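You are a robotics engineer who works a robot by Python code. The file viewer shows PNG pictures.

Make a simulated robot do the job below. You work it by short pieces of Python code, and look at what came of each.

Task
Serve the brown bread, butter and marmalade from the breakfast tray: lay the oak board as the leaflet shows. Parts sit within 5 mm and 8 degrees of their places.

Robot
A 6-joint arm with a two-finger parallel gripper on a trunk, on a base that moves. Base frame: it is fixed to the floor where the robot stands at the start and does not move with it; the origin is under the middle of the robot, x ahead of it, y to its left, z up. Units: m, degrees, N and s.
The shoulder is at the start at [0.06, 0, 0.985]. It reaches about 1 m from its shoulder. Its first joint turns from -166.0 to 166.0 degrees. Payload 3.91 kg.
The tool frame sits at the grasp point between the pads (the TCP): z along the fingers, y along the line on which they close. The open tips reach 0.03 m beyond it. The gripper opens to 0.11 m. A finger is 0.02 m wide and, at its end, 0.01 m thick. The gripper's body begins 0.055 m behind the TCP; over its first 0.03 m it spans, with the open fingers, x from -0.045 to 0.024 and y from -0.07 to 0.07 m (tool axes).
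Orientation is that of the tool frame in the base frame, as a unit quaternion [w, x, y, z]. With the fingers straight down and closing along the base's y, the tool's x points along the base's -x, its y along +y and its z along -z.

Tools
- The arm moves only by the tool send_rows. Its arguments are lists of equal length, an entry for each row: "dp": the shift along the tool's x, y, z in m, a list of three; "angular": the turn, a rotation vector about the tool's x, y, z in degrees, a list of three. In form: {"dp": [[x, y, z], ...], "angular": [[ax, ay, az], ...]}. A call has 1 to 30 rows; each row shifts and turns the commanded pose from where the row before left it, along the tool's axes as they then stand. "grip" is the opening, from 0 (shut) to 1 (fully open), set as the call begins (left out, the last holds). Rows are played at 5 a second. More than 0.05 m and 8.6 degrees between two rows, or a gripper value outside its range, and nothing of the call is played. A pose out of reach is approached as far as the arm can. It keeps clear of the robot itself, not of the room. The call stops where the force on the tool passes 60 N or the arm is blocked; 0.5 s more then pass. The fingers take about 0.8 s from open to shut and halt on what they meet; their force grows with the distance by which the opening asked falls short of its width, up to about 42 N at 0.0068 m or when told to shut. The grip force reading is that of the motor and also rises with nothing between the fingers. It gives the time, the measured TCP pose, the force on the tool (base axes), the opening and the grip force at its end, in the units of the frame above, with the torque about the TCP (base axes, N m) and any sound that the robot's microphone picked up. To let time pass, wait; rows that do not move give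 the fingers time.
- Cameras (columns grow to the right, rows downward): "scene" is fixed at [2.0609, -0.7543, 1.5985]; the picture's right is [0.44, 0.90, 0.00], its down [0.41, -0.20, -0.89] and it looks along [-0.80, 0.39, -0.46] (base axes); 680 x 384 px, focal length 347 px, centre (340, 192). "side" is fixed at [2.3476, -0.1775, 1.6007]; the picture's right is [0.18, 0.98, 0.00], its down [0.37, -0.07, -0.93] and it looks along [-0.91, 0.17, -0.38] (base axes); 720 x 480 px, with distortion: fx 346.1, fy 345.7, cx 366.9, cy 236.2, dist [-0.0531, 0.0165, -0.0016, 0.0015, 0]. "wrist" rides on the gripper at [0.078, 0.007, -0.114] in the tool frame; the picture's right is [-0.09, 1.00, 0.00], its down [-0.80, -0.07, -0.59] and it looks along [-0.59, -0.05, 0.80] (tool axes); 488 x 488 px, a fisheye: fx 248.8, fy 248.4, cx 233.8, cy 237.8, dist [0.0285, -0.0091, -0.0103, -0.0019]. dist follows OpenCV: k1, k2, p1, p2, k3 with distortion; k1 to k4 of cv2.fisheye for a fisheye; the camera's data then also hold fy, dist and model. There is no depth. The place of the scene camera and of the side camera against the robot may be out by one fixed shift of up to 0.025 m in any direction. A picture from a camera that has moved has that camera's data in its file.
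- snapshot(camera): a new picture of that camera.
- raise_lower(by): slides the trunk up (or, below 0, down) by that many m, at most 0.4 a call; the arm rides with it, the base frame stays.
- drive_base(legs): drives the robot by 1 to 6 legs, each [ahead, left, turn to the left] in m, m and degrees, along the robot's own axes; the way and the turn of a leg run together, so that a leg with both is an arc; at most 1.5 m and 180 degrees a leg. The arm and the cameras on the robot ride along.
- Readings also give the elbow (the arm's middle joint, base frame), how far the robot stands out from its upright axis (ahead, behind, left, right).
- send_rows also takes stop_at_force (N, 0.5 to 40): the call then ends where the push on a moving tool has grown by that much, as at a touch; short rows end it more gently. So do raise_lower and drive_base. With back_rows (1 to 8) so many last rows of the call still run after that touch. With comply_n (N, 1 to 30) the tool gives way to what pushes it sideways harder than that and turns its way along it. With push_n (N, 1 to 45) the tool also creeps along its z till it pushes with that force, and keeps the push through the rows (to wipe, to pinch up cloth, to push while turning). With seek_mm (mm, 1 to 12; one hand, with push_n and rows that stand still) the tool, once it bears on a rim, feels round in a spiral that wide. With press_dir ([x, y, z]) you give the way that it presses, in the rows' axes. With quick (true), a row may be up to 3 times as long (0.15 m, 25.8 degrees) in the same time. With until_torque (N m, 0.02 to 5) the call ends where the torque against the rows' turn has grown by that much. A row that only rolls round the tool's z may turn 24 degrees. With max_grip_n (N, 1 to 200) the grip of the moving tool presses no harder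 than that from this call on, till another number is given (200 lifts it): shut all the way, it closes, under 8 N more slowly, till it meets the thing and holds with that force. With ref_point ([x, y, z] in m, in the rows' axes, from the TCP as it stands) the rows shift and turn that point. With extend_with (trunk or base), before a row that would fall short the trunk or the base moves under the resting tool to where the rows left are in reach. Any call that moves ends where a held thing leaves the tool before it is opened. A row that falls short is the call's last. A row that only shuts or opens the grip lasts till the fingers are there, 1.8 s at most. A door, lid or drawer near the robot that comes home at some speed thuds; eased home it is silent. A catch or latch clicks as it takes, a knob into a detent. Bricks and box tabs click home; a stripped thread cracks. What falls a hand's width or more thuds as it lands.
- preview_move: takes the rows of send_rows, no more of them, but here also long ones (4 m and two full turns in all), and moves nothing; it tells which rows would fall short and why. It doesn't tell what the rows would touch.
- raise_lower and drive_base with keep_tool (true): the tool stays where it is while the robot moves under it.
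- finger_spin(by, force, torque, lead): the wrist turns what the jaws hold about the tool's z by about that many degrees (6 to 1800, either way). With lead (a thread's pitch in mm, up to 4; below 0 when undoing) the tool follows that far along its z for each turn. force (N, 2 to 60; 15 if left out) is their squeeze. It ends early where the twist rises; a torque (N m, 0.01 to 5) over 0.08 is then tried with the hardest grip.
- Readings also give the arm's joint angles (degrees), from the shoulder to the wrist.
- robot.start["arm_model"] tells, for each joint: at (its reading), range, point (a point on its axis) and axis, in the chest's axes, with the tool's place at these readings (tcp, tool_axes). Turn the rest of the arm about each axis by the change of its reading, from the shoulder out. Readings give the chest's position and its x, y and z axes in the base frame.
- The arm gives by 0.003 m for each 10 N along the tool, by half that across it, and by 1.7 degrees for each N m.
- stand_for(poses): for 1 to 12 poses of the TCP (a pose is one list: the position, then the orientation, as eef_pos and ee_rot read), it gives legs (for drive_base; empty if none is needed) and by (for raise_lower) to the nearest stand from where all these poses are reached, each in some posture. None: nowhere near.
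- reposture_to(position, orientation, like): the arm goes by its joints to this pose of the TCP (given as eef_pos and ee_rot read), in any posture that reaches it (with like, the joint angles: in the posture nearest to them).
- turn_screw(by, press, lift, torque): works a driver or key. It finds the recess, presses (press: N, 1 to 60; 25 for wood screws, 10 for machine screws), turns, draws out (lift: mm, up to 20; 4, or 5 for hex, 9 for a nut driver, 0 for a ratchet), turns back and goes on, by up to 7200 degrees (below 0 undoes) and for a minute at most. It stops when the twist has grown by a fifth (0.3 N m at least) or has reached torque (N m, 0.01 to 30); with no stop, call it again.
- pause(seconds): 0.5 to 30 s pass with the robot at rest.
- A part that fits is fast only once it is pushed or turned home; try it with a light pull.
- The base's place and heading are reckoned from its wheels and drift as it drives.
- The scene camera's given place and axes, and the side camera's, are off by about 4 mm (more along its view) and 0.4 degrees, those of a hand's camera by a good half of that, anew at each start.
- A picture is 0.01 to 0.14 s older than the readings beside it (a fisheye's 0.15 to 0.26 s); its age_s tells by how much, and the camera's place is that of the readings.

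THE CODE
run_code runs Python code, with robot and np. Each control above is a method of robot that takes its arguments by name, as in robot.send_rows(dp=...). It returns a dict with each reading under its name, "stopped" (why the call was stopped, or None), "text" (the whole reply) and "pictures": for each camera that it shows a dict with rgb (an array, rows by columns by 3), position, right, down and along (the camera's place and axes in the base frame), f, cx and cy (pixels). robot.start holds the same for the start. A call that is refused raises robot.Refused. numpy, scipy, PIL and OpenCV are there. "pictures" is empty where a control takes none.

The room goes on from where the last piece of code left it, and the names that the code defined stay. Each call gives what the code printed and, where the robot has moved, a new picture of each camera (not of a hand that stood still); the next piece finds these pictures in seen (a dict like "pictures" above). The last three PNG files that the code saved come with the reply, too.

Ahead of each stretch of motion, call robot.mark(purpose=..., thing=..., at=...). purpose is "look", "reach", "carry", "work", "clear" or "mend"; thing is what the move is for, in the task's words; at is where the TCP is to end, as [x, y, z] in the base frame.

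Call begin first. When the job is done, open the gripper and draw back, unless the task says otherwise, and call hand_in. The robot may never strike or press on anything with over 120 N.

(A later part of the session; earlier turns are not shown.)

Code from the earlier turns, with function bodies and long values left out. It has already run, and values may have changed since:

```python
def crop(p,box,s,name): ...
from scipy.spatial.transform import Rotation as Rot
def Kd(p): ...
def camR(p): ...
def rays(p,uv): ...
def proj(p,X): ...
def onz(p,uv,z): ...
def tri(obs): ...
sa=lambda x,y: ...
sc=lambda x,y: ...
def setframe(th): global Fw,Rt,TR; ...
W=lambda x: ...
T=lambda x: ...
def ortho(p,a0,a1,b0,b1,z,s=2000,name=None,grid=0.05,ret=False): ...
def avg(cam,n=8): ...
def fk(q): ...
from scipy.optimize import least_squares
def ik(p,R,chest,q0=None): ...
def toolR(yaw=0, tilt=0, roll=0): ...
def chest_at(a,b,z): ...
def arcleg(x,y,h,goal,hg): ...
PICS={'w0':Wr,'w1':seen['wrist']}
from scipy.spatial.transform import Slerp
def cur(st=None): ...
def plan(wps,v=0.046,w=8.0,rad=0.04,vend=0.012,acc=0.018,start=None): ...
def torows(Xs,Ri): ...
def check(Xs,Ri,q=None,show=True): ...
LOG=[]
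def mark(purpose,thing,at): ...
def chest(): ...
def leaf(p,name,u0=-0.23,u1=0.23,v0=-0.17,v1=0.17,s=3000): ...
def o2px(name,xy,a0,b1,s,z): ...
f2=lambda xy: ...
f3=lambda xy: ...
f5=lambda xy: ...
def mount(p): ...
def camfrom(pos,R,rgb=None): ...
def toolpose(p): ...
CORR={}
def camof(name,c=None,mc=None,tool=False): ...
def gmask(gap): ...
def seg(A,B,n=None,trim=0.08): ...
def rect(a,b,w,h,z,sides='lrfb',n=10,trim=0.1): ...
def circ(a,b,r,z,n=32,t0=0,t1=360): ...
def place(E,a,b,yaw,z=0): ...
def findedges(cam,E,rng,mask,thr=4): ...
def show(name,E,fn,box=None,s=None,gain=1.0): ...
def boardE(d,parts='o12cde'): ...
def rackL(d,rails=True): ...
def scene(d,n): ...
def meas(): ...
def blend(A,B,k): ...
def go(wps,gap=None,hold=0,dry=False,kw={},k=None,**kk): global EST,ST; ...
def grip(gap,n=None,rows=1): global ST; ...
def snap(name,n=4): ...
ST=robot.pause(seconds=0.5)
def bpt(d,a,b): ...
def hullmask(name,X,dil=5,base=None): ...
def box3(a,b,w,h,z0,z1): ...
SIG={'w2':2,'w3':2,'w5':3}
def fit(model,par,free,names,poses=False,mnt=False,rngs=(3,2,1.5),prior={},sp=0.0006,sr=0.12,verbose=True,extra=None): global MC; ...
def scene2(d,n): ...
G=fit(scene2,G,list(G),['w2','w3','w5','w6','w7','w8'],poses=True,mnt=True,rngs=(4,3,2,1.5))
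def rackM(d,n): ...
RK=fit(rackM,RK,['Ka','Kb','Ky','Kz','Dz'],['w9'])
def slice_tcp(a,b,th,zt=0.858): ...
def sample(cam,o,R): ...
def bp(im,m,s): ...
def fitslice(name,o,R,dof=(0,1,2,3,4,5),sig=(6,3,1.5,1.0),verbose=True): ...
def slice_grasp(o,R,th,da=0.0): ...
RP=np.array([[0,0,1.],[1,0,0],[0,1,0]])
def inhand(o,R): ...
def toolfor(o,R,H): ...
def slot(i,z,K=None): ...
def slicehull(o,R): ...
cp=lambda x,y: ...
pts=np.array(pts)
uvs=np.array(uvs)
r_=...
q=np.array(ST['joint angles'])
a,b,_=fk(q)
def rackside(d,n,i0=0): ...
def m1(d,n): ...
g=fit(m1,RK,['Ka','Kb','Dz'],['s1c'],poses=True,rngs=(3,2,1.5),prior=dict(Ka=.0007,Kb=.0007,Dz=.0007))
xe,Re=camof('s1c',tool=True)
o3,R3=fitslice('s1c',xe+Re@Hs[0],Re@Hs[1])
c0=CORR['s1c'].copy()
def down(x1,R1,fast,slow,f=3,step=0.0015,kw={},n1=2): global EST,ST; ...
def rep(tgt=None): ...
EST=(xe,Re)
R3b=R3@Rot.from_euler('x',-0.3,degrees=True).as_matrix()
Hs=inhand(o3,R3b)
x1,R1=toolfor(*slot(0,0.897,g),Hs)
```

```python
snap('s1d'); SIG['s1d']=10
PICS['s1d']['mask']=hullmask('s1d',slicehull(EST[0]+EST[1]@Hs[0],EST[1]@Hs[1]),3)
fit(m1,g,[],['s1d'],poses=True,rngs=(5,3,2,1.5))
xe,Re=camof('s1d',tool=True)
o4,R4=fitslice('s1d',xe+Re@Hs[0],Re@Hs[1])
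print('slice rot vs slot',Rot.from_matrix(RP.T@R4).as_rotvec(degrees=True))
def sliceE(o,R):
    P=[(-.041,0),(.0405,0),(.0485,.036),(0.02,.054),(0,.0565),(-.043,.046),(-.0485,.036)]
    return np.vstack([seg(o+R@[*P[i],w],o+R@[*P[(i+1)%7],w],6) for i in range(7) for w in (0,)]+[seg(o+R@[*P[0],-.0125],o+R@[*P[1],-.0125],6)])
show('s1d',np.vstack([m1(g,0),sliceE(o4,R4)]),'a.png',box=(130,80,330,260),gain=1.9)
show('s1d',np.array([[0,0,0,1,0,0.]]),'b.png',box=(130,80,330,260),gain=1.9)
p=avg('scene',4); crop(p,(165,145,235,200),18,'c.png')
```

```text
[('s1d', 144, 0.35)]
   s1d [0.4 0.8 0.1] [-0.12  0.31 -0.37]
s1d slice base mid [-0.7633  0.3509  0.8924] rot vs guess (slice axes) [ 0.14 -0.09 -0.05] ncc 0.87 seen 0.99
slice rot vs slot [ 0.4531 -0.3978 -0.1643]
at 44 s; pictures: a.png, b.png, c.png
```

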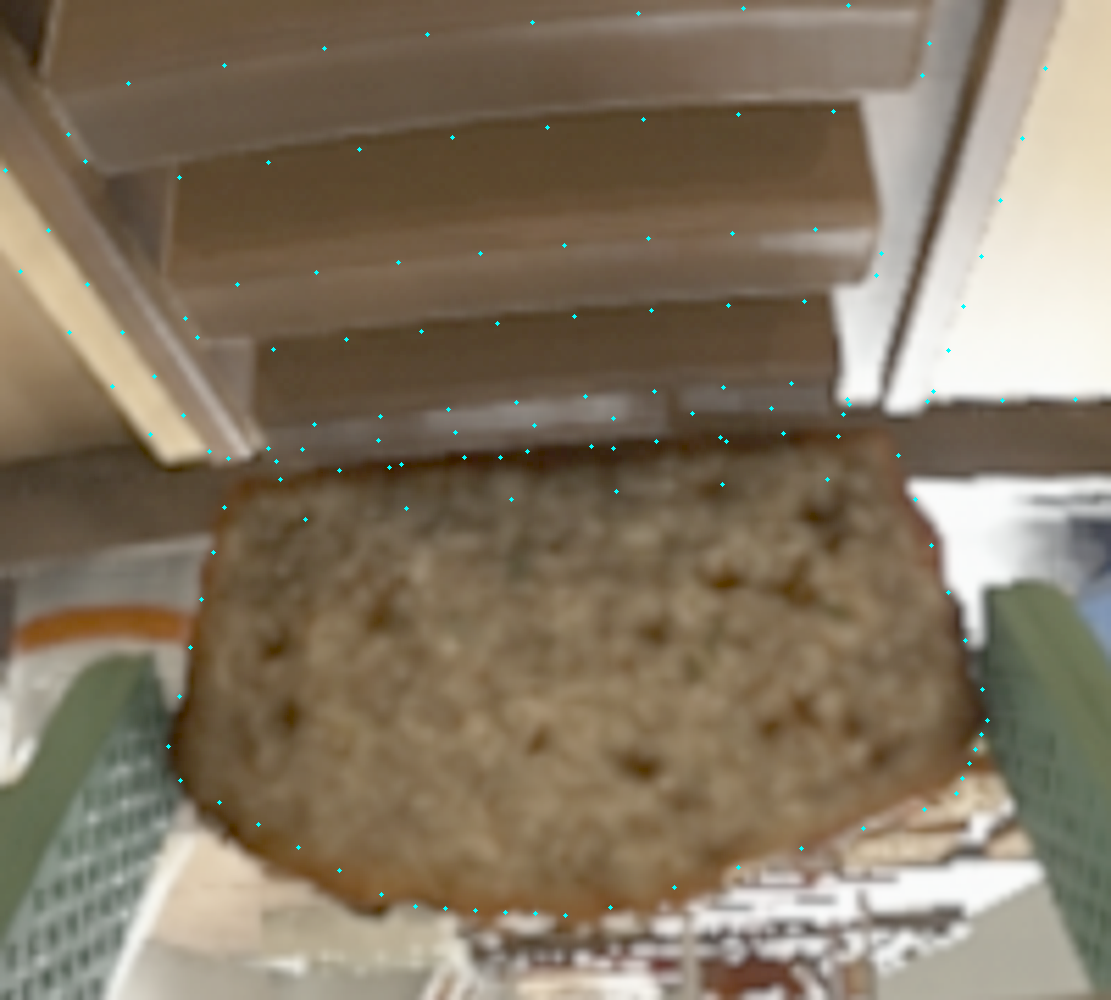

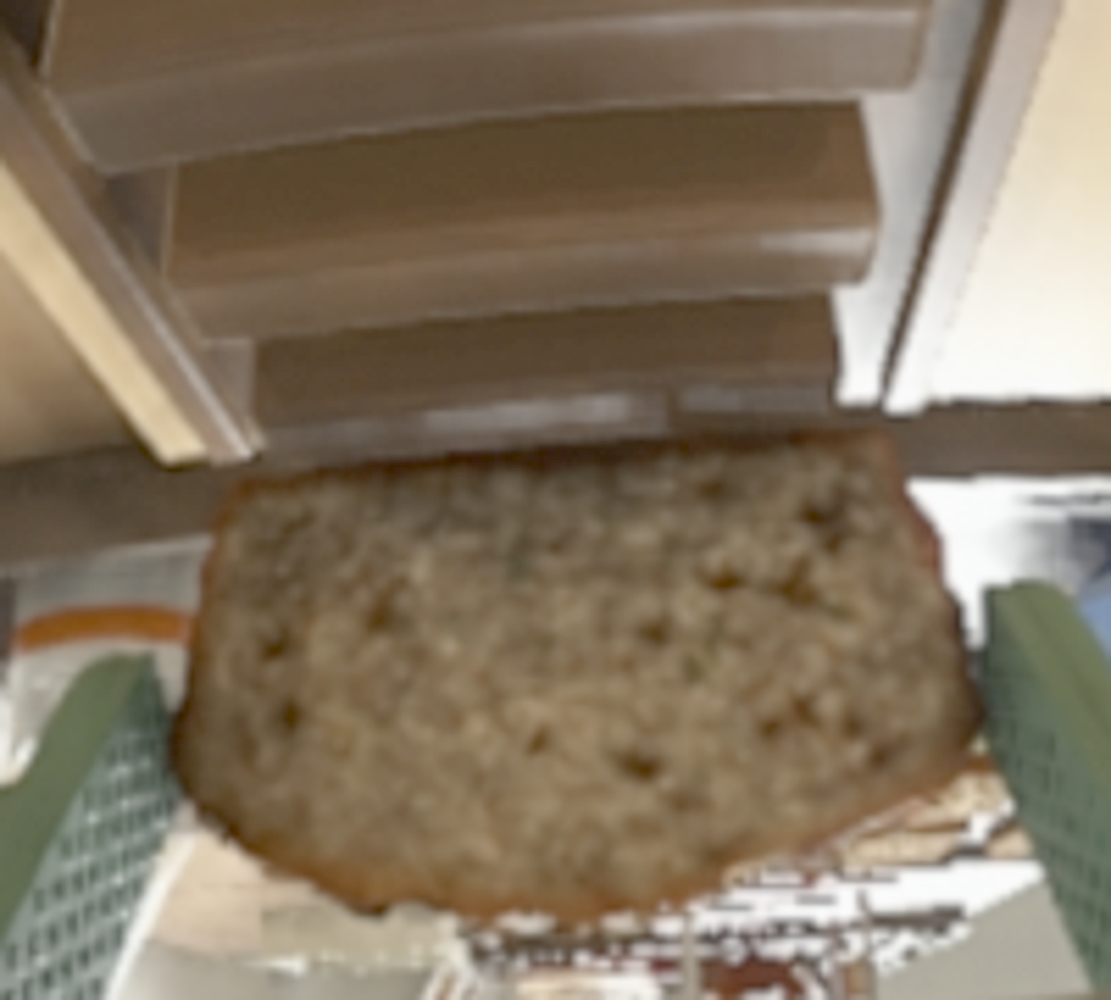

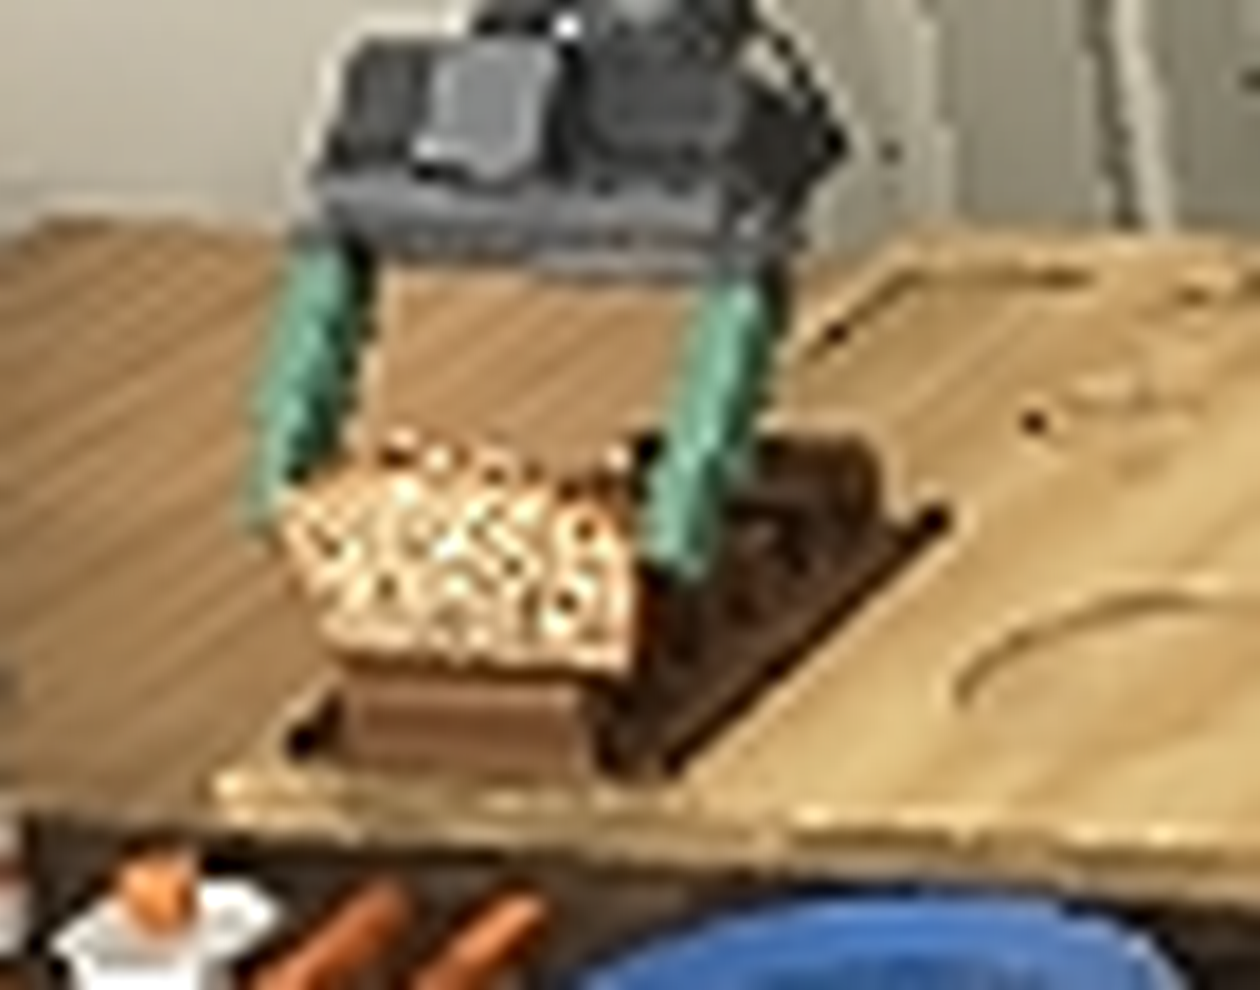

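```python
CORR.pop('s1d')
fit(lambda d,n:boardE(G,'oc'),RK,[],['s1d'],poses=True,rngs=(4,2,1.5),sr=0.03)
def rackfar(d,n,i0=2):
    E=[]; h=d['Dz']-d['Kz']; t=0.0127
    for i in range(i0,6):
        a=(i-2.5)*d['Dp']
        E.append(rect(a,0,t,0.067,h,'l',n=12,trim=.1)); E.append(rect(a,0,t,0.067,h,'fb',n=3,trim=.3))
        E.append(seg([a+.007,-.034,h-.003],[a+.007,-.034,h-.012],3)); E.append(seg([a+.007,.034,h-.003],[a+.007,.034,h-.012],3))
    for s in(-1,1): E.append(rect(0,s*(d['Kh']-d['Kt'])/2,d['Kw'],d['Kt'],0,'f' if s<0 else 'b',n=14,trim=.04))
    return place(np.vstack(E),d['Ka'],d['Kb'],d['Ky'],d['Kz'])
gc=fit(rackfar,g,['Ka','Kb','Ky','Dz','Kz'],['s1c'],rngs=(4,3,2,1.5))
gd=fit(rackfar,gc,['Ka','Kb','Ky'],['s1d'],rngs=(5,3,2,1.5))
gd2=fit(rackfar,gd,['Ka','Kb','Ky','Dz','Kz'],['s1d'],rngs=(3,2,1.5))
xe,Re=camof('s1d',tool=True)
o4,R4=fitslice('s1d',xe+Re@Hs[0],Re@Hs[1]); print(slot(0,.89,gd)[0])
show('s1d',np.vstack([rackfar(gd,0,1),boardE(G,'oc')]),'a.png',box=(50,0,488,200),gain=1.6)
```

```text
[('s1d', 62, 0.12)]
   s1d [-1.3  0.6 -0.1] [-0.08  0.1  -0.17]
Ka=-0.7105(0.2) Kb=0.3501(0.1) Ky=-0.0014(2.0) Dz=0.8922(0.2) Kz=0.8753(0.2)
[('s1c', 96, 0.26)]
Ka=-0.7104(0.1) Kb=0.3501(0.1) Ky=-0.0028(1.9)
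[('s1d', 94, 0.24)]
Ka=-0.7106(0.2) Kb=0.3502(0.1) Ky=-0.0025(1.9) Dz=0.8920(0.1) Kz=0.8752(0.2)
[('s1d', 95, 0.21)]
s1d slice base mid [-0.7648  0.3507  0.8921] rot vs guess (slice axes) [ 0.14 -0.09 -0.05] ncc 0.87 seen 0.99
[-0.7643  0.3503  0.89  ]
at 44 s; pictures: a.png
```

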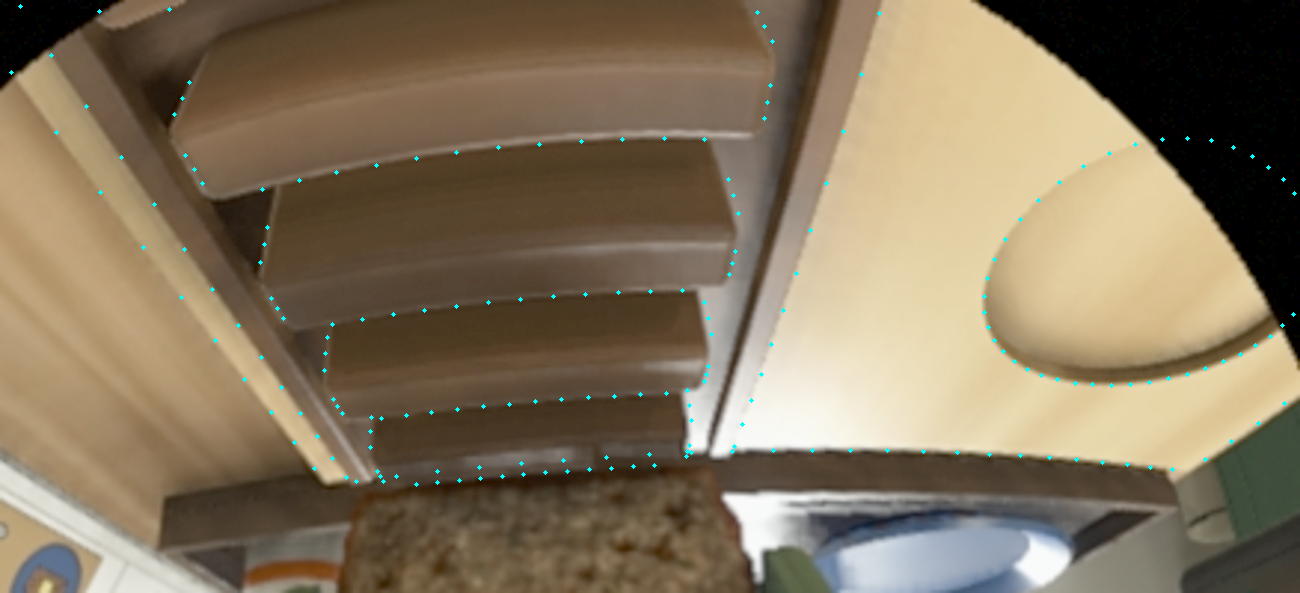

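```python
EST=(xe,Re); Hs=inhand(o4,R4@Rot.from_euler('x',-0.3,degrees=True).as_matrix())
oo,RR=slot(0,0.8935,gd); oo[0]=o4[0]+0.0013
x1,R1=toolfor(oo,RR,Hs); print(x1-EST[0])
mark('mend','bread slice',x1-[0,0,0.025])
def down2(x1,R1,segs,f=3,kw={},n1=1):
    global ST,EST
    x,R0_=EST; x1=np.array(x1,float); Xs=[x];Ri=[R0_]; sl=Slerp([0,1],Rot.from_matrix([R0_,R1]))
    n1=max(n1,int(np.ceil(np.linalg.norm(x1-x)/0.005)))
    for i in range(1,n1+1):
        t=i/n1; Xs.append(x+(x1-x)*[1-(1-t)**2,1-(1-t)**2,t]); Ri.append(sl(t).as_matrix())
    for L,st in segs:
        m=int(np.ceil(L/st-1e-6))
        for i in range(m): Xs.append(Xs[-1]-[0,0,L/m]); Ri.append(R1)
    dp,an=torows(np.array(Xs),np.array(Ri))
    off=EST[0]-meas()[0]
    ST=robot.send_rows(dp=dp,angular=an,stop_at_force=f,**kw); LOG.append(ST['text']); rep((Xs[-1],R1))
    z=meas()[0][2]+off[2]
    EST=(np.r_[Xs[-1][:2],z],R1) if ST['stopped'] else (Xs[-1],R1)
    if np.linalg.norm(meas()[0]+off-EST[0])>0.0035: EST=(meas()[0]+off,meas()[1])
    print('EST',EST[0])
down2(x1,R1,[(0.004,0.002),(0.015,0.005),(0.010,0.002)],f=3,n1=2)
print('slice base',EST[0]+EST[1]@Hs[0])
```

```text
[ 0.0014 -0.0005  0.0014]
t 47.1 meas [-0.7472  0.3493  0.9213] err mm [-1.7 -0.5  7.1] deg [-0.12  0.13  0.24] F [ 1.5 -0.2 -0.3] M [-0.06  0.01  0.  ] gap 0.097 gf 10.4 stopped stopped in row 12: the force on the tool changed by as much as was asked; t
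EST [-0.7455  0.3498  0.9194]
slice base [-0.7635  0.3503  0.8697]
at 47 s; pictures: scene, wrist, side
```

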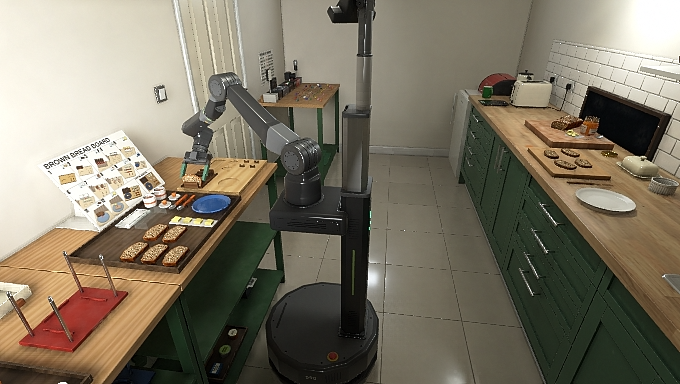

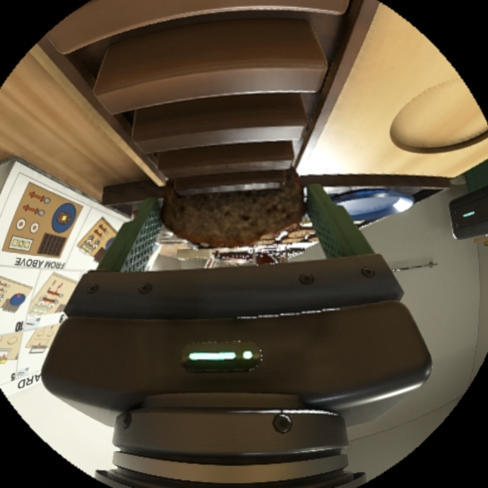

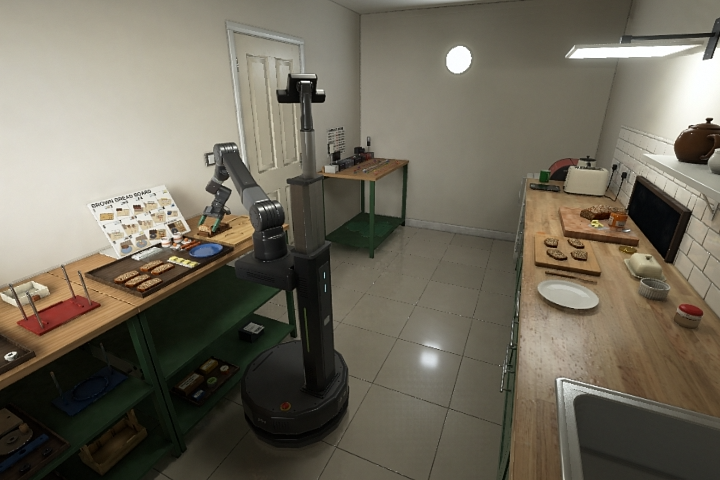

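```python
RKS=dict(gd)
def slot(i,z,K=None):
    K=K or RKS; Rz=Rot.from_euler('z',K['Ky']*0.5).as_matrix()
    return np.array([K['Ka'],K['Kb'],z])+Rz@np.array([(i-2)*0.0300+0.0070,0,0]),Rz@RP
def to_slice(tag,a,b0,th,gap=0.106):
    global EST
    EST=meas(); x=EST[0]
    p1,Rg=slice_tcp(a,b0+0.036,th)
    mark('reach','bread slice',p1)
    wp=[(x+[0.004,0,0.04],EST[1],0.015),(x+[-0.02,-0.01,0.095],None,0.04),(p1+[0.04,0.01,0.10],None,0.05),(p1+[0,0,0.035],Rg)]
    go(wp,gap=gap,hold=3)
    snap(tag+'a')
    o,R=fitslice(tag+'a',np.array([a,b0,0.8685]),np.eye(3),dof=(0,1,2,5))
    show(tag+'a',sliceE(o,R),'a.png',box=(60,100,460,290))
    return o,R
mark('clear','bread slice',EST[0]+[0,0,0.05])
grip(0.106)
o,R=to_slice('s2',-1.1438,0.1928,45)
```

```text
t 48.0 meas [-0.7472  0.3491  0.9214] err mm [-1.6 -0.7  2.1] deg [-0.14  0.15  0.24] F [-0.7  0.3  0.5] M [-0.02 -0.01  0.01] gap 0.1059 gf 0.0 stopped 
   > mean force: [-0.08, 0.26, 0.0]
t 53.2 meas [-1.1426  0.2407  0.92  ] err mm [ 1.2 -2.3 -1.3] deg [ 0.39 -0.22  0.47] F [ 0.   0.  -1.2] M [-0.01  0.   -0.01] gap 0.1059 gf 0.1 stopped 
   > mean force: [0.15, -0.29, 0.19]
s2a slice base mid [-1.1425  0.193   0.87  ] rot vs guess (slice axes) [ 0.    0.   -0.54] ncc 0.98 seen 1.00
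at 53 s; pictures: scene, wrist, side, a.png
```

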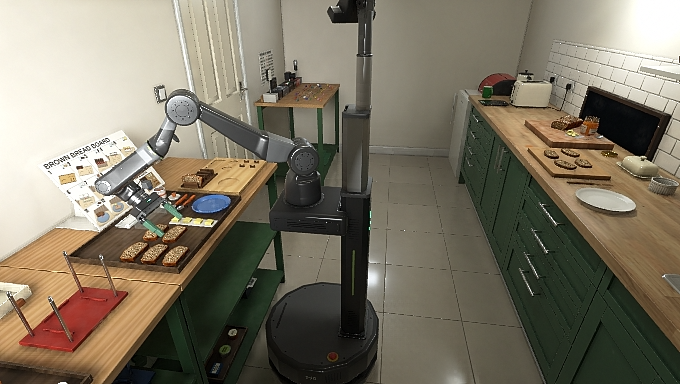

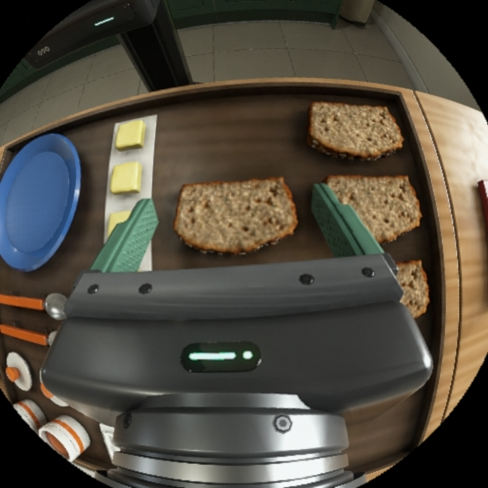

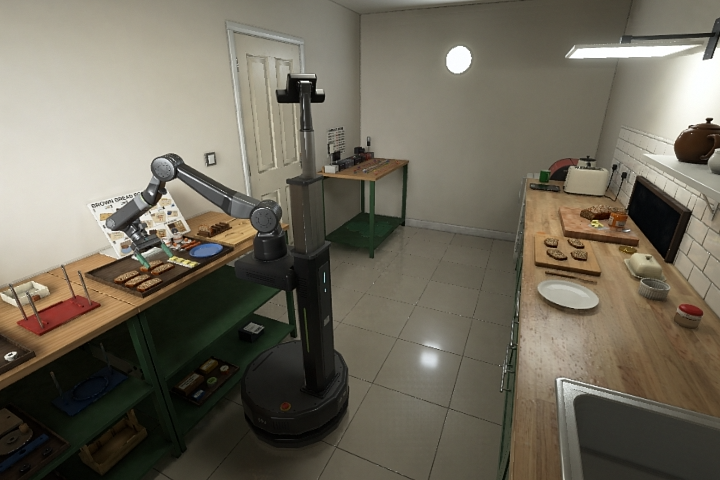

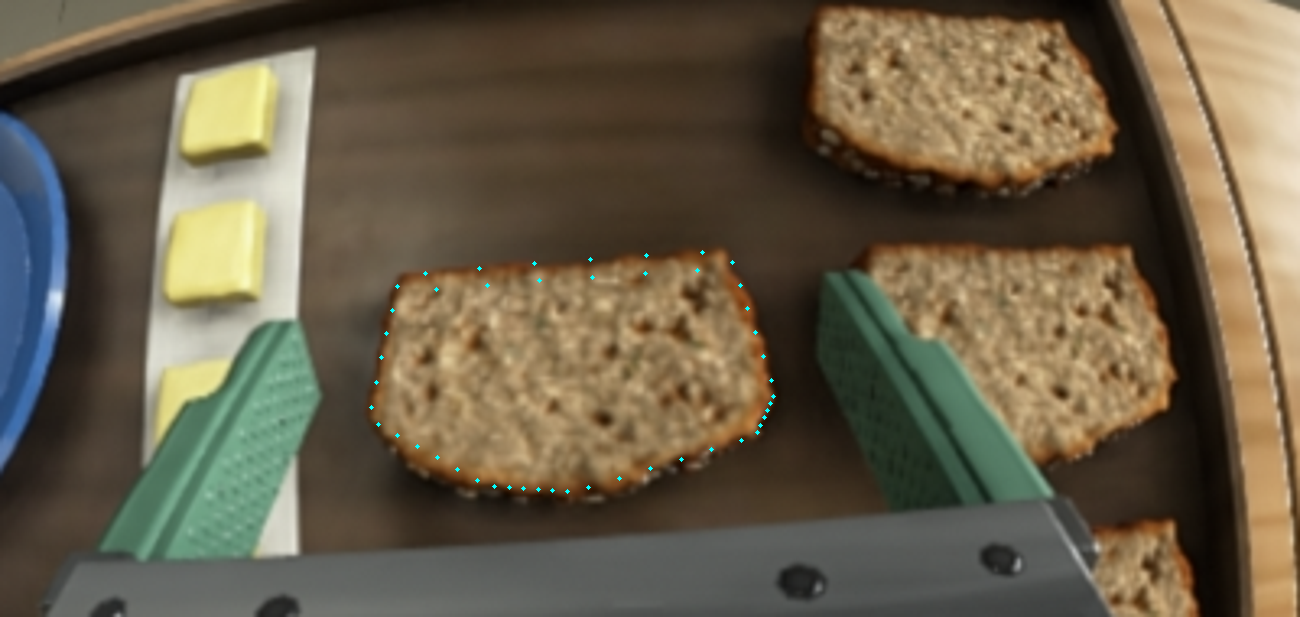

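```python
def grasp_slice(tag,o,R,th,da=0.0):
    global Hs
    pg,Rg=slice_grasp(o,R,th,da)
    go([(pg+[0,0,0.022],Rg,0.005),(pg,Rg)],kw=dict(stop_at_force=4),k=0.2)
    if ST['stopped']: return False
    grip(0,n=12,rows=2)
    snap(tag+'b'); o2,R2=fitslice(tag+'b',o,R,dof=(0,1,2,5))
    Hs=inhand(o2,R2); print('in hand',Hs[0]); return 0.092<ST['finger_gap']<0.1
def carry_slice(tag,i):
    global EST,Hs,KN
    ph,Rh=toolfor(*slot(i,0.903),Hs); ph=ph-[0.003,-0.0005,-0.002]; x=EST[0]
    mark('carry','bread slice',ph-[0,0,0.033])
    wp=[(x+[0,0,0.03],EST[1],0.01),(x+[0.03,0.0,0.12],None,0.05),(ph+[-0.02,-0.01,0.065],None,0.04),(ph+[0,0,0.025],Rh,0.01),(ph,Rh)]
    go(wp,hold=3)
    n=tag+'c'; snap(n); SIG[n]=6; PICS[n]['tp']=(EST[0]+[0.003,-0.0005,-0.002],EST[1])
    look_slot(n,i)
def look_slot(n,i):
    global EST,Hs,KN
    xe,Re=camof(n,tool=True)
    m=hullmask(n,slicehull(xe+Re@Hs[0],Re@Hs[1]),3)
    for j in range(i): m=hullmask(n,slicehull(*slot(j,0.87)),5,m)
    PICS[n]['mask']=m
    fit(lambda d,n:np.vstack([boardE(G,'ocd'),rackfar(RKS,n,i+1)]),RKS,[],[n],poses=True,rngs=(6,4,2,1.5),sr=0.03)
    KN=fit(lambda d,n:rackfar(d,n,i+1),RKS,['Ka','Kb'],[n],rngs=(3,2,1.5))
    xe,Re=camof(n,tool=True)
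    o3,R3=fitslice(n,xe+Re@Hs[0],Re@Hs[1])
    EST=(xe,Re); Hs=inhand(o3,R3@Rot.from_euler('x',-0.3,degrees=True).as_matrix())
    print('slot',slot(i,0.9,KN)[0],'slice rot vs slot',Rot.from_matrix(RP.T@R3).as_rotvec(degrees=True))
    show(n,np.vstack([rackfar(KN,0,i+1),boardE(G,'ocd'),sliceE(o3,R3)]),'a.png',box=(20,0,488,270),gain=1.5)
if grasp_slice('s2',o,R,45): carry_slice('s2',1)
```

```text
t 55.0 meas [-1.1425  0.2417  0.888 ] err mm [-0.5 -1.5  0.3] deg [-0.02 -0.04  0.06] F [-0.1 -1.1 -0.1] M [ 0.01 -0.   -0.04] gap 0.1059 gf 0.0 stopped 
t 56.6 meas [-1.143   0.2426  0.887 ] err mm [-0.9 -0.2 -0.8] deg [-0.18 -0.19  0.  ] F [ 0.8 -0.3 -0.4] M [0.03 0.01 0.04] gap 0.0968 gf 11.2 stopped 
   > mean force: [0.01, 0.01, 0.13]
s2b slice base mid [-1.1429  0.1925  0.8695] rot vs guess (slice axes) [0. 0. 0.] ncc 0.96 seen 0.99
in hand [0.0226 0.0003 0.0485]
t 61.8 meas [-0.7198  0.3511  0.9541] err mm [-1.8  0.2 -1.3] deg [-0.04  0.02 -0.34] F [ 0.2 -0.7 -0.9] M [-0.02 -0.03 -0.04] gap 0.0968 gf 12.1 stopped 
   > mean force: [-0.17, -0.06, -0.58]

[('s2c', 160, 0.18)]
   s2c [ 0.3  0.9 -0.1] [-0.02 -0.01 -0.32]
Ka=-0.7104(0.1) Kb=0.3501(0.1)
[('s2c', 99, 0.23)]
s2c slice base mid [-0.7341  0.3517  0.9027] rot vs guess (slice axes) [ 0.53 -0.12 -0.15] ncc 0.90 seen 0.99
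slot [-0.7334  0.3502  0.9   ] slice rot vs slot [ 0.5382 -0.7304 -0.1901]
at 62 s; pictures: scene, wrist, side, a.png
```

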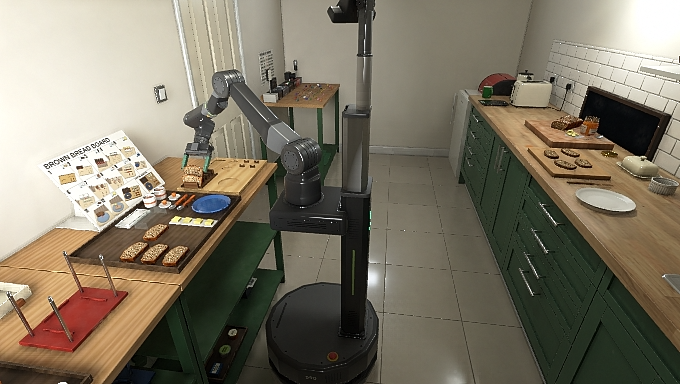

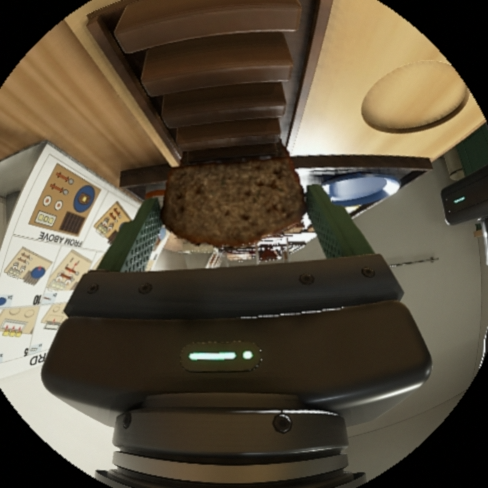

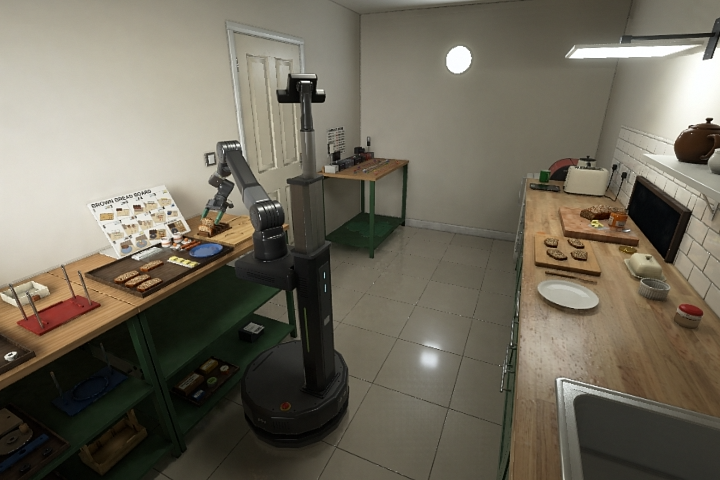

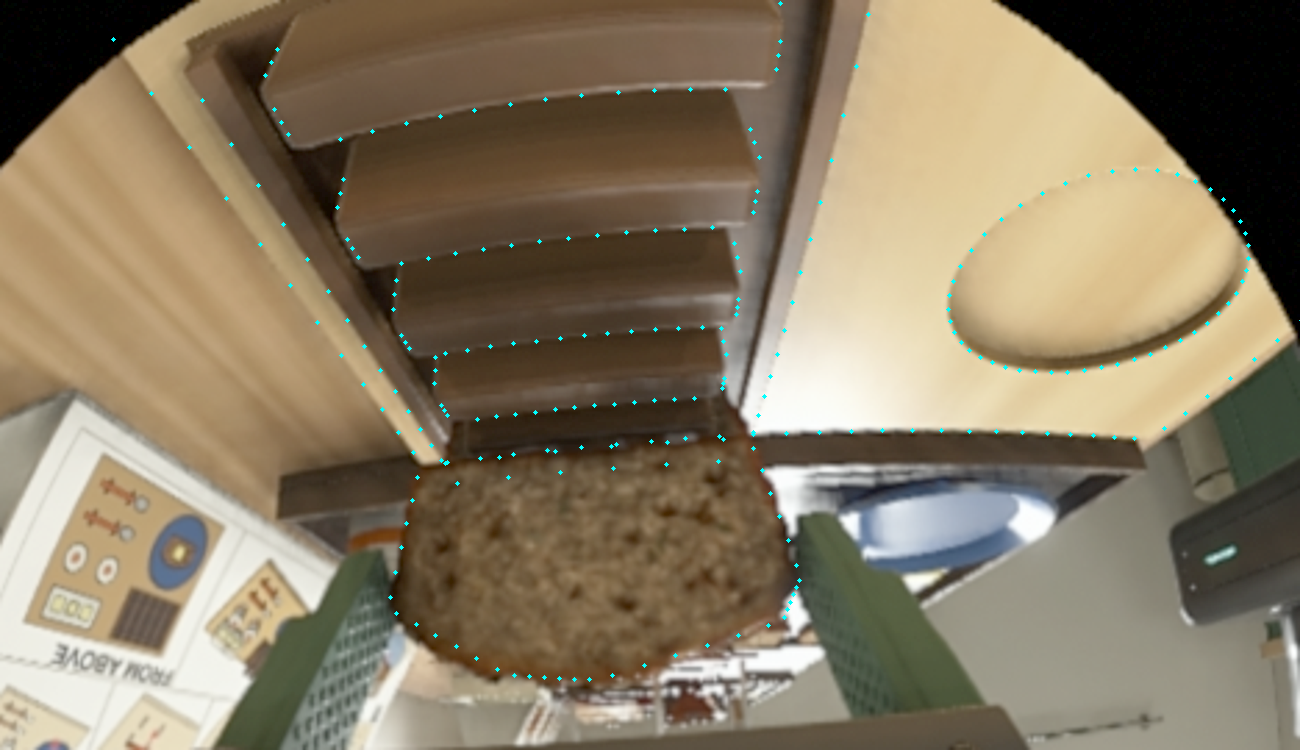

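```python
def seat_slice(i):
    oo,RR=slot(i,0.897,KN); oo[0]+=0.0004
    x1,R1=toolfor(oo,RR,Hs); print('shift',x1-EST[0])
    down2(x1,R1,[(0.006,0.003),(0.016,0.005),(0.010,0.002)],f=3,n1=2)
    z=(EST[0]+EST[1]@Hs[0])[2]; print('slice base z',z); return z<0.873
ok=seat_slice(1)
if ok:
    mark('clear','bread slice',EST[0]+[0,0,0.05]); grip(0.106)
    o,R=to_slice('s3',-1.2600,0.1160,45)
```

```text
shift [ 0.0008 -0.0015 -0.0056]
t 64.8 meas [-0.7178  0.3484  0.9227] err mm [-2.8 -1.5  7.8] deg [0.12 0.1  0.42] F [ 0.2 -0.2  0.6] M [0.01 0.03 0.02] gap 0.0968 gf 11.7 stopped stopped in row 13: the force on the tool changed by as much as was asked; t
EST [-0.715   0.3499  0.9211]
slice base z 0.8712150619344585
t 65.4 meas [-0.7169  0.3502  0.9222] err mm [-1.9  0.3  1.1] deg [0.09 0.24 0.4 ] F [-0.1  0.  -0.6] M [0.   0.01 0.  ] gap 0.1059 gf 0.1 stopped 
   > mean force: [0.02, -0.38, 0.34]
t 70.5 meas [-1.2602  0.1651  0.9193] err mm [-0.2 -1.  -1.9] deg [ 0.11 -0.29  0.23] F [ 0.6 -0.4 -0.2] M [-0.01 -0.01  0.04] gap 0.1059 gf 0.0 stopped 
   > mean force: [0.0, -0.13, 0.0]
s3a slice base mid [-1.2609  0.1174  0.8703] rot vs guess (slice axes) [ 0.    0.   -0.32] ncc 0.97 seen 1.00
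at 71 s; pictures: scene, wrist, side, a.png
```

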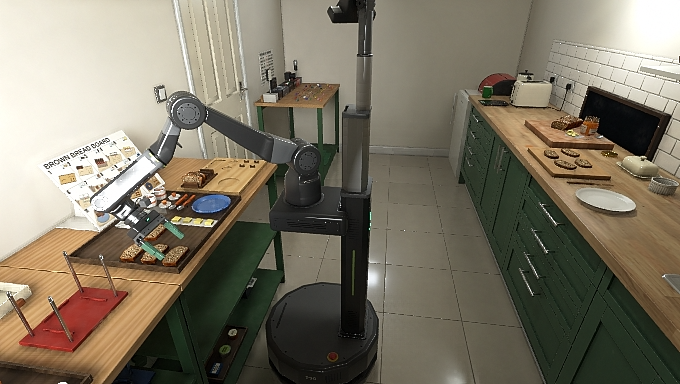

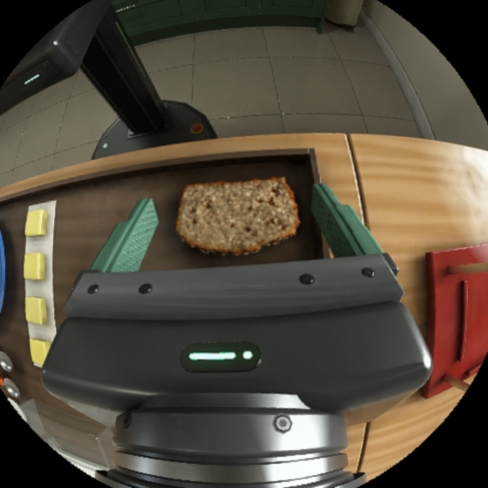

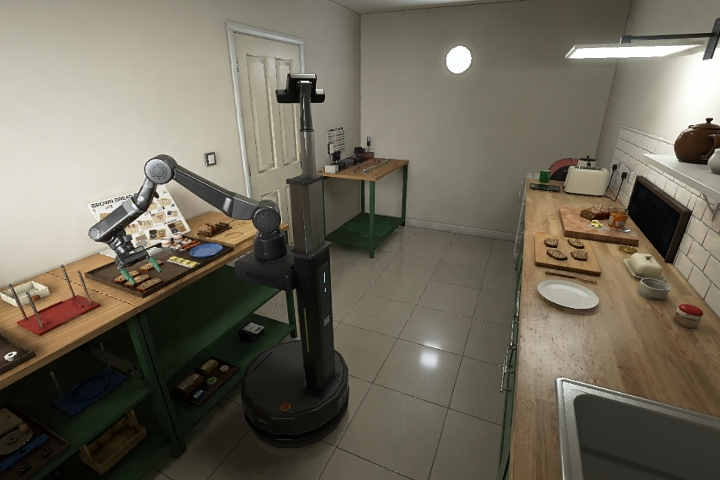

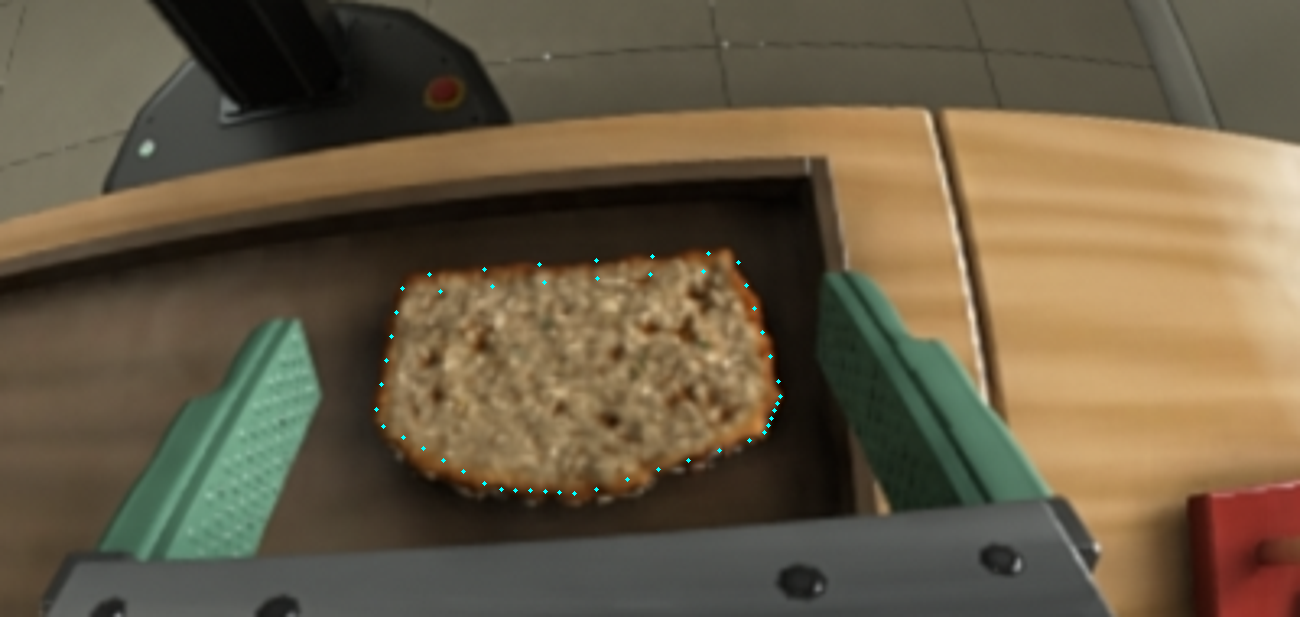

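```python
def wallgap(tag,o):
    d=fit(lambda d,n:np.vstack([seg([d['a'],o[1]-0.015,o[2]+.001],[d['a'],o[1]+0.03,o[2]+.001],14),seg([d['a']-.0055,o[1]-0.015,o[2]+.001],[d['a']-.0055,o[1]+0.03,o[2]+.001],14)]),dict(a=o[0]-0.064),['a'],[tag+'a'],rngs=(3,2))
    end=o[0]-0.0485; print('gap to wall',end-d['a']); return float(np.clip((end+d['a'])/2+0.005+0.053-o[0],0.001,0.003))
da=wallgap('s3',o); print(da)
if grasp_slice('s3',o,R,45,da): carry_slice('s3',2)
```

```text
a=-1.3241(0.2)
[('s3a', 12, 0.34)]
gap to wall 0.014695082129396075
0.0021524589353019152
t 72.2 meas [-1.2602  0.1673  0.8862] err mm [-1.7 -0.2 -1.9] deg [ 0.14 -0.26 -0.04] F [ 0.7 -0.3  0.9] M [0.   0.01 0.05] gap 0.1059 gf 0.0 stopped 
t 73.5 meas [-1.2594  0.1672  0.8865] err mm [-0.5 -0.3 -1.2] deg [-0.16 -0.09  0.02] F [-0.9  0.   0.4] M [0.   0.01 0.01] gap 0.097 gf 10.2 stopped 
   > mean force: [-0.04, -0.2, 0.02]
s3b slice base mid [-1.2598  0.1166  0.8699] rot vs guess (slice axes) [ 0.    0.   -0.76] ncc 0.95 seen 0.99
in hand [0.0234 0.0007 0.0486]
t 78.8 meas [-0.6883  0.3492  0.9554] err mm [ 0.2 -1.4 -0.5] deg [-0.02 -0.    0.06] F [ 0.   0.  -0.3] M [ 0.01 -0.    0.04] gap 0.097 gf 10.2 stopped 
   > mean force: [0.07, 0.0, -0.42]

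[('s3c', 147, 0.21)]
   s3c [0.8 0.5 0.8] [-0.06  0.07 -0.22]
Ka=-0.7105(0.1) Kb=0.3502(0.1)
[('s3c', 72, 0.31)]
s3c slice base mid [-0.7024  0.3502  0.9039] rot vs guess (slice axes) [ 0.21 -0.32 -0.16] ncc 0.88 seen 0.99
slot [-0.7035  0.3502  0.9   ] slice rot vs slot [ 0.2713 -0.5846 -0.2338]
at 79 s; pictures: scene, wrist, side, a.png
```

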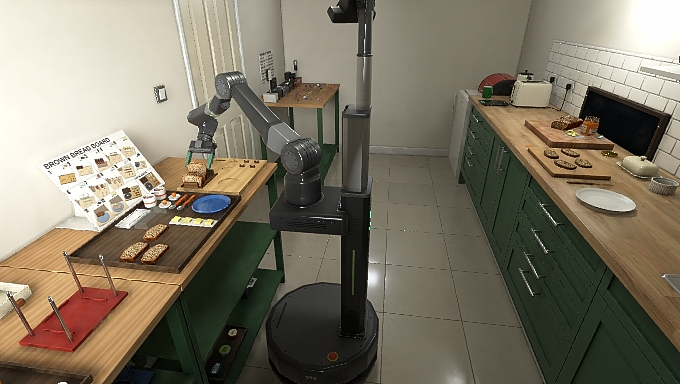

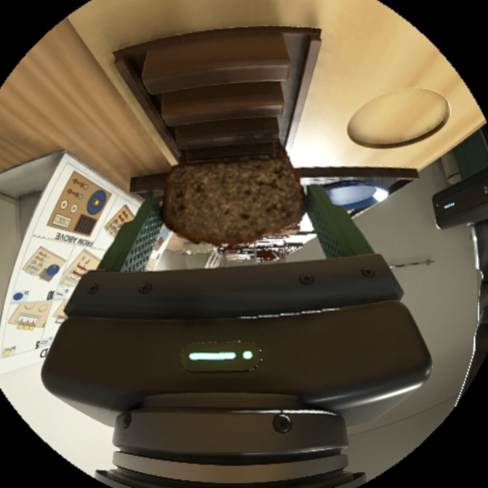

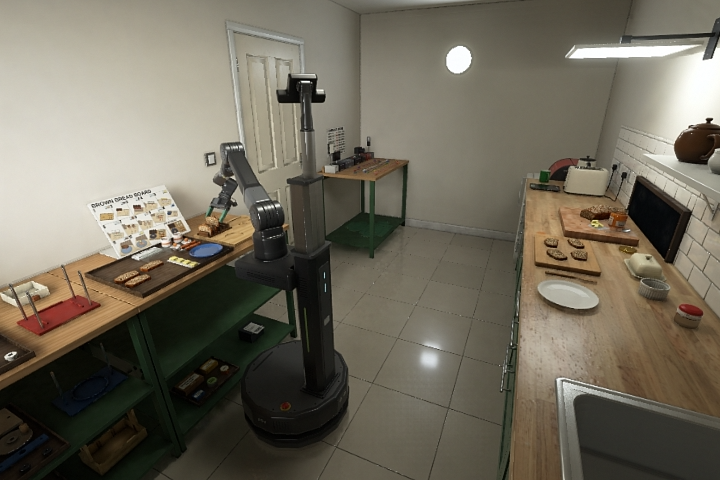

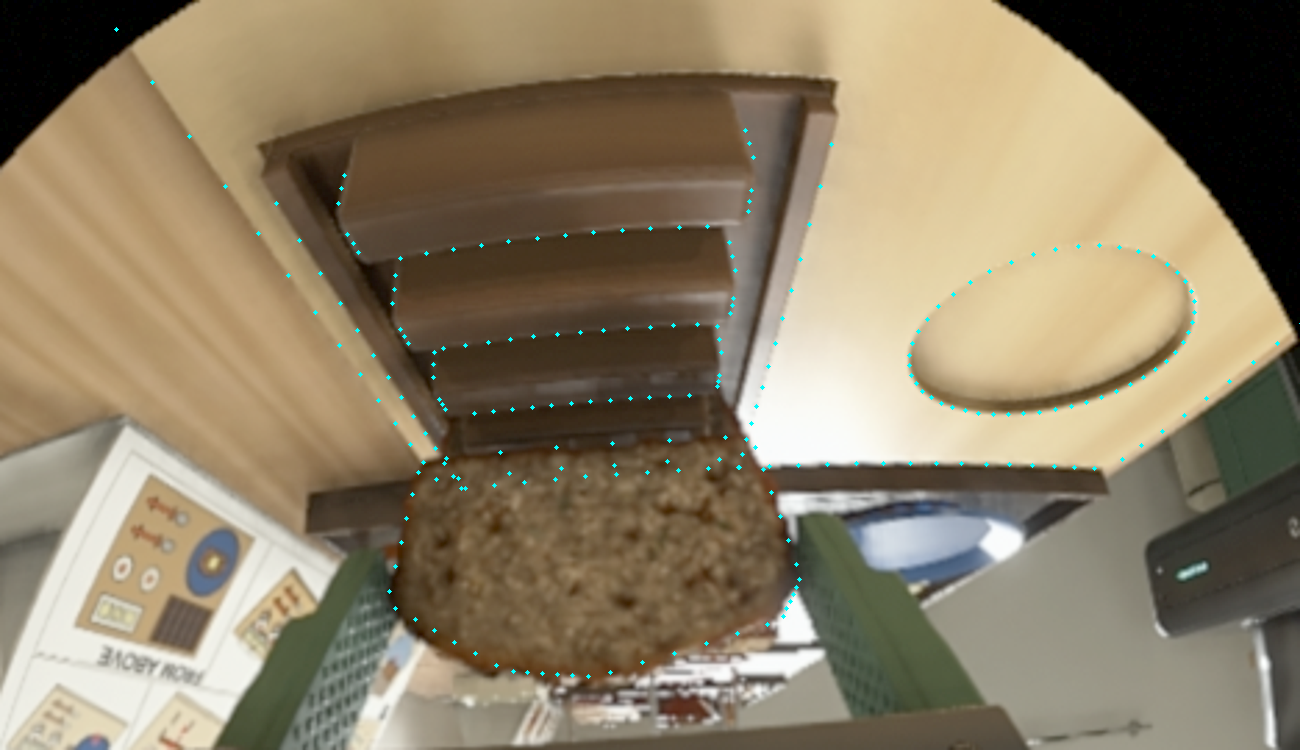

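```python
ok=seat_slice(2)
if ok:
    mark('clear','bread slice',EST[0]+[0,0,0.05]); grip(0.106)
    o,R=to_slice('s4',-1.2590,0.1935,45)
```

```text
shift [-0.0007 -0.0001 -0.0069]
t 80.5 meas [-0.6887  0.3492  0.9438] err mm [-3.4 -0.5 28.3] deg [ 0.16 -0.04  0.23] F [ 0.5 -0.   0.5] M [-0.02 -0.02 -0.03] gap 0.097 gf 9.7 stopped stopped in row 6: the force on the tool changed by as much as was asked; th
EST [-0.6853  0.3497  0.9428]
slice base z 0.8923096428766262
at 80 s; pictures: scene, wrist, side
```

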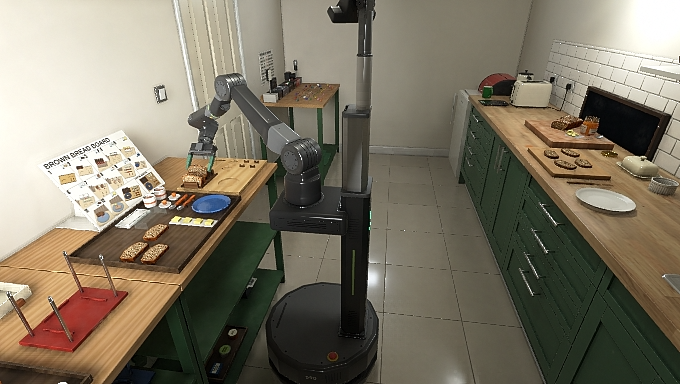

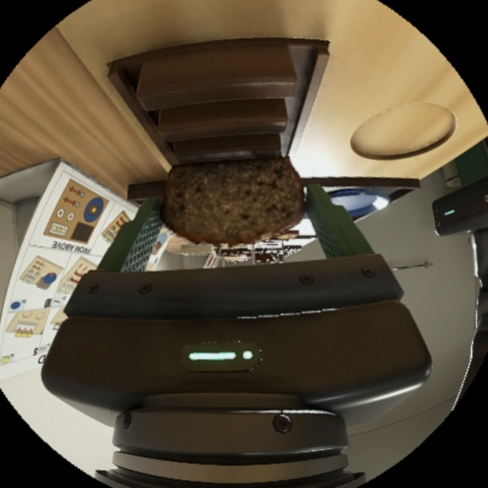

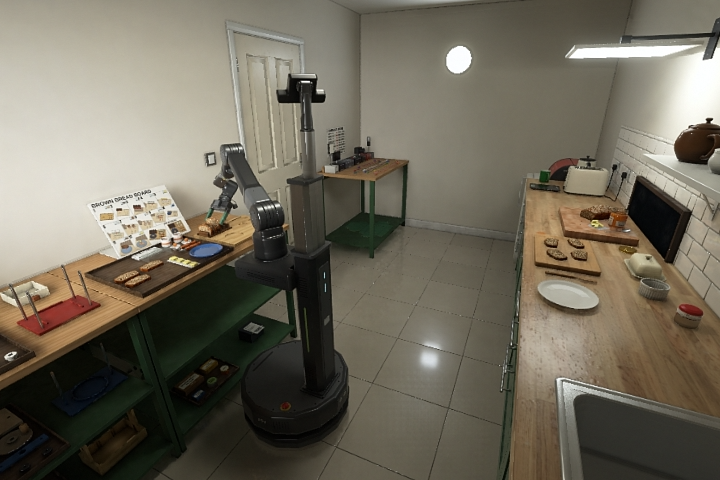

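```python
snap('s3d'); SIG['s3d']=6
look_slot('s3d',2)
print(EST[0]+EST[1]@Hs[0])
show('s3d',np.array([[0,0,0,1,0,0.]]),'b.png',box=(150,110,320,200),gain=2.2)
show('s1d',np.array([[0,0,0,1,0,0.]]),'c.png',box=(150,110,320,200),gain=2.2)
```

```text
[('s3d', 146, 0.21)]
   s3d [-0.9 -0.5 -0.7] [ 0.12 -0.04 -0.13]
Ka=-0.7105(0.1) Kb=0.3502(0.1)
[('s3d', 70, 0.25)]
s3d slice base mid [-0.704   0.3498  0.8917] rot vs guess (slice axes) [ 0.64  0.1  -0.02] ncc 0.86 seen 0.99
slot [-0.7035  0.3501  0.9   ] slice rot vs slot [ 0.5968 -0.1124  0.1038]
[-0.704   0.3498  0.8917]
at 80 s; pictures: a.png, b.png, c.png
```

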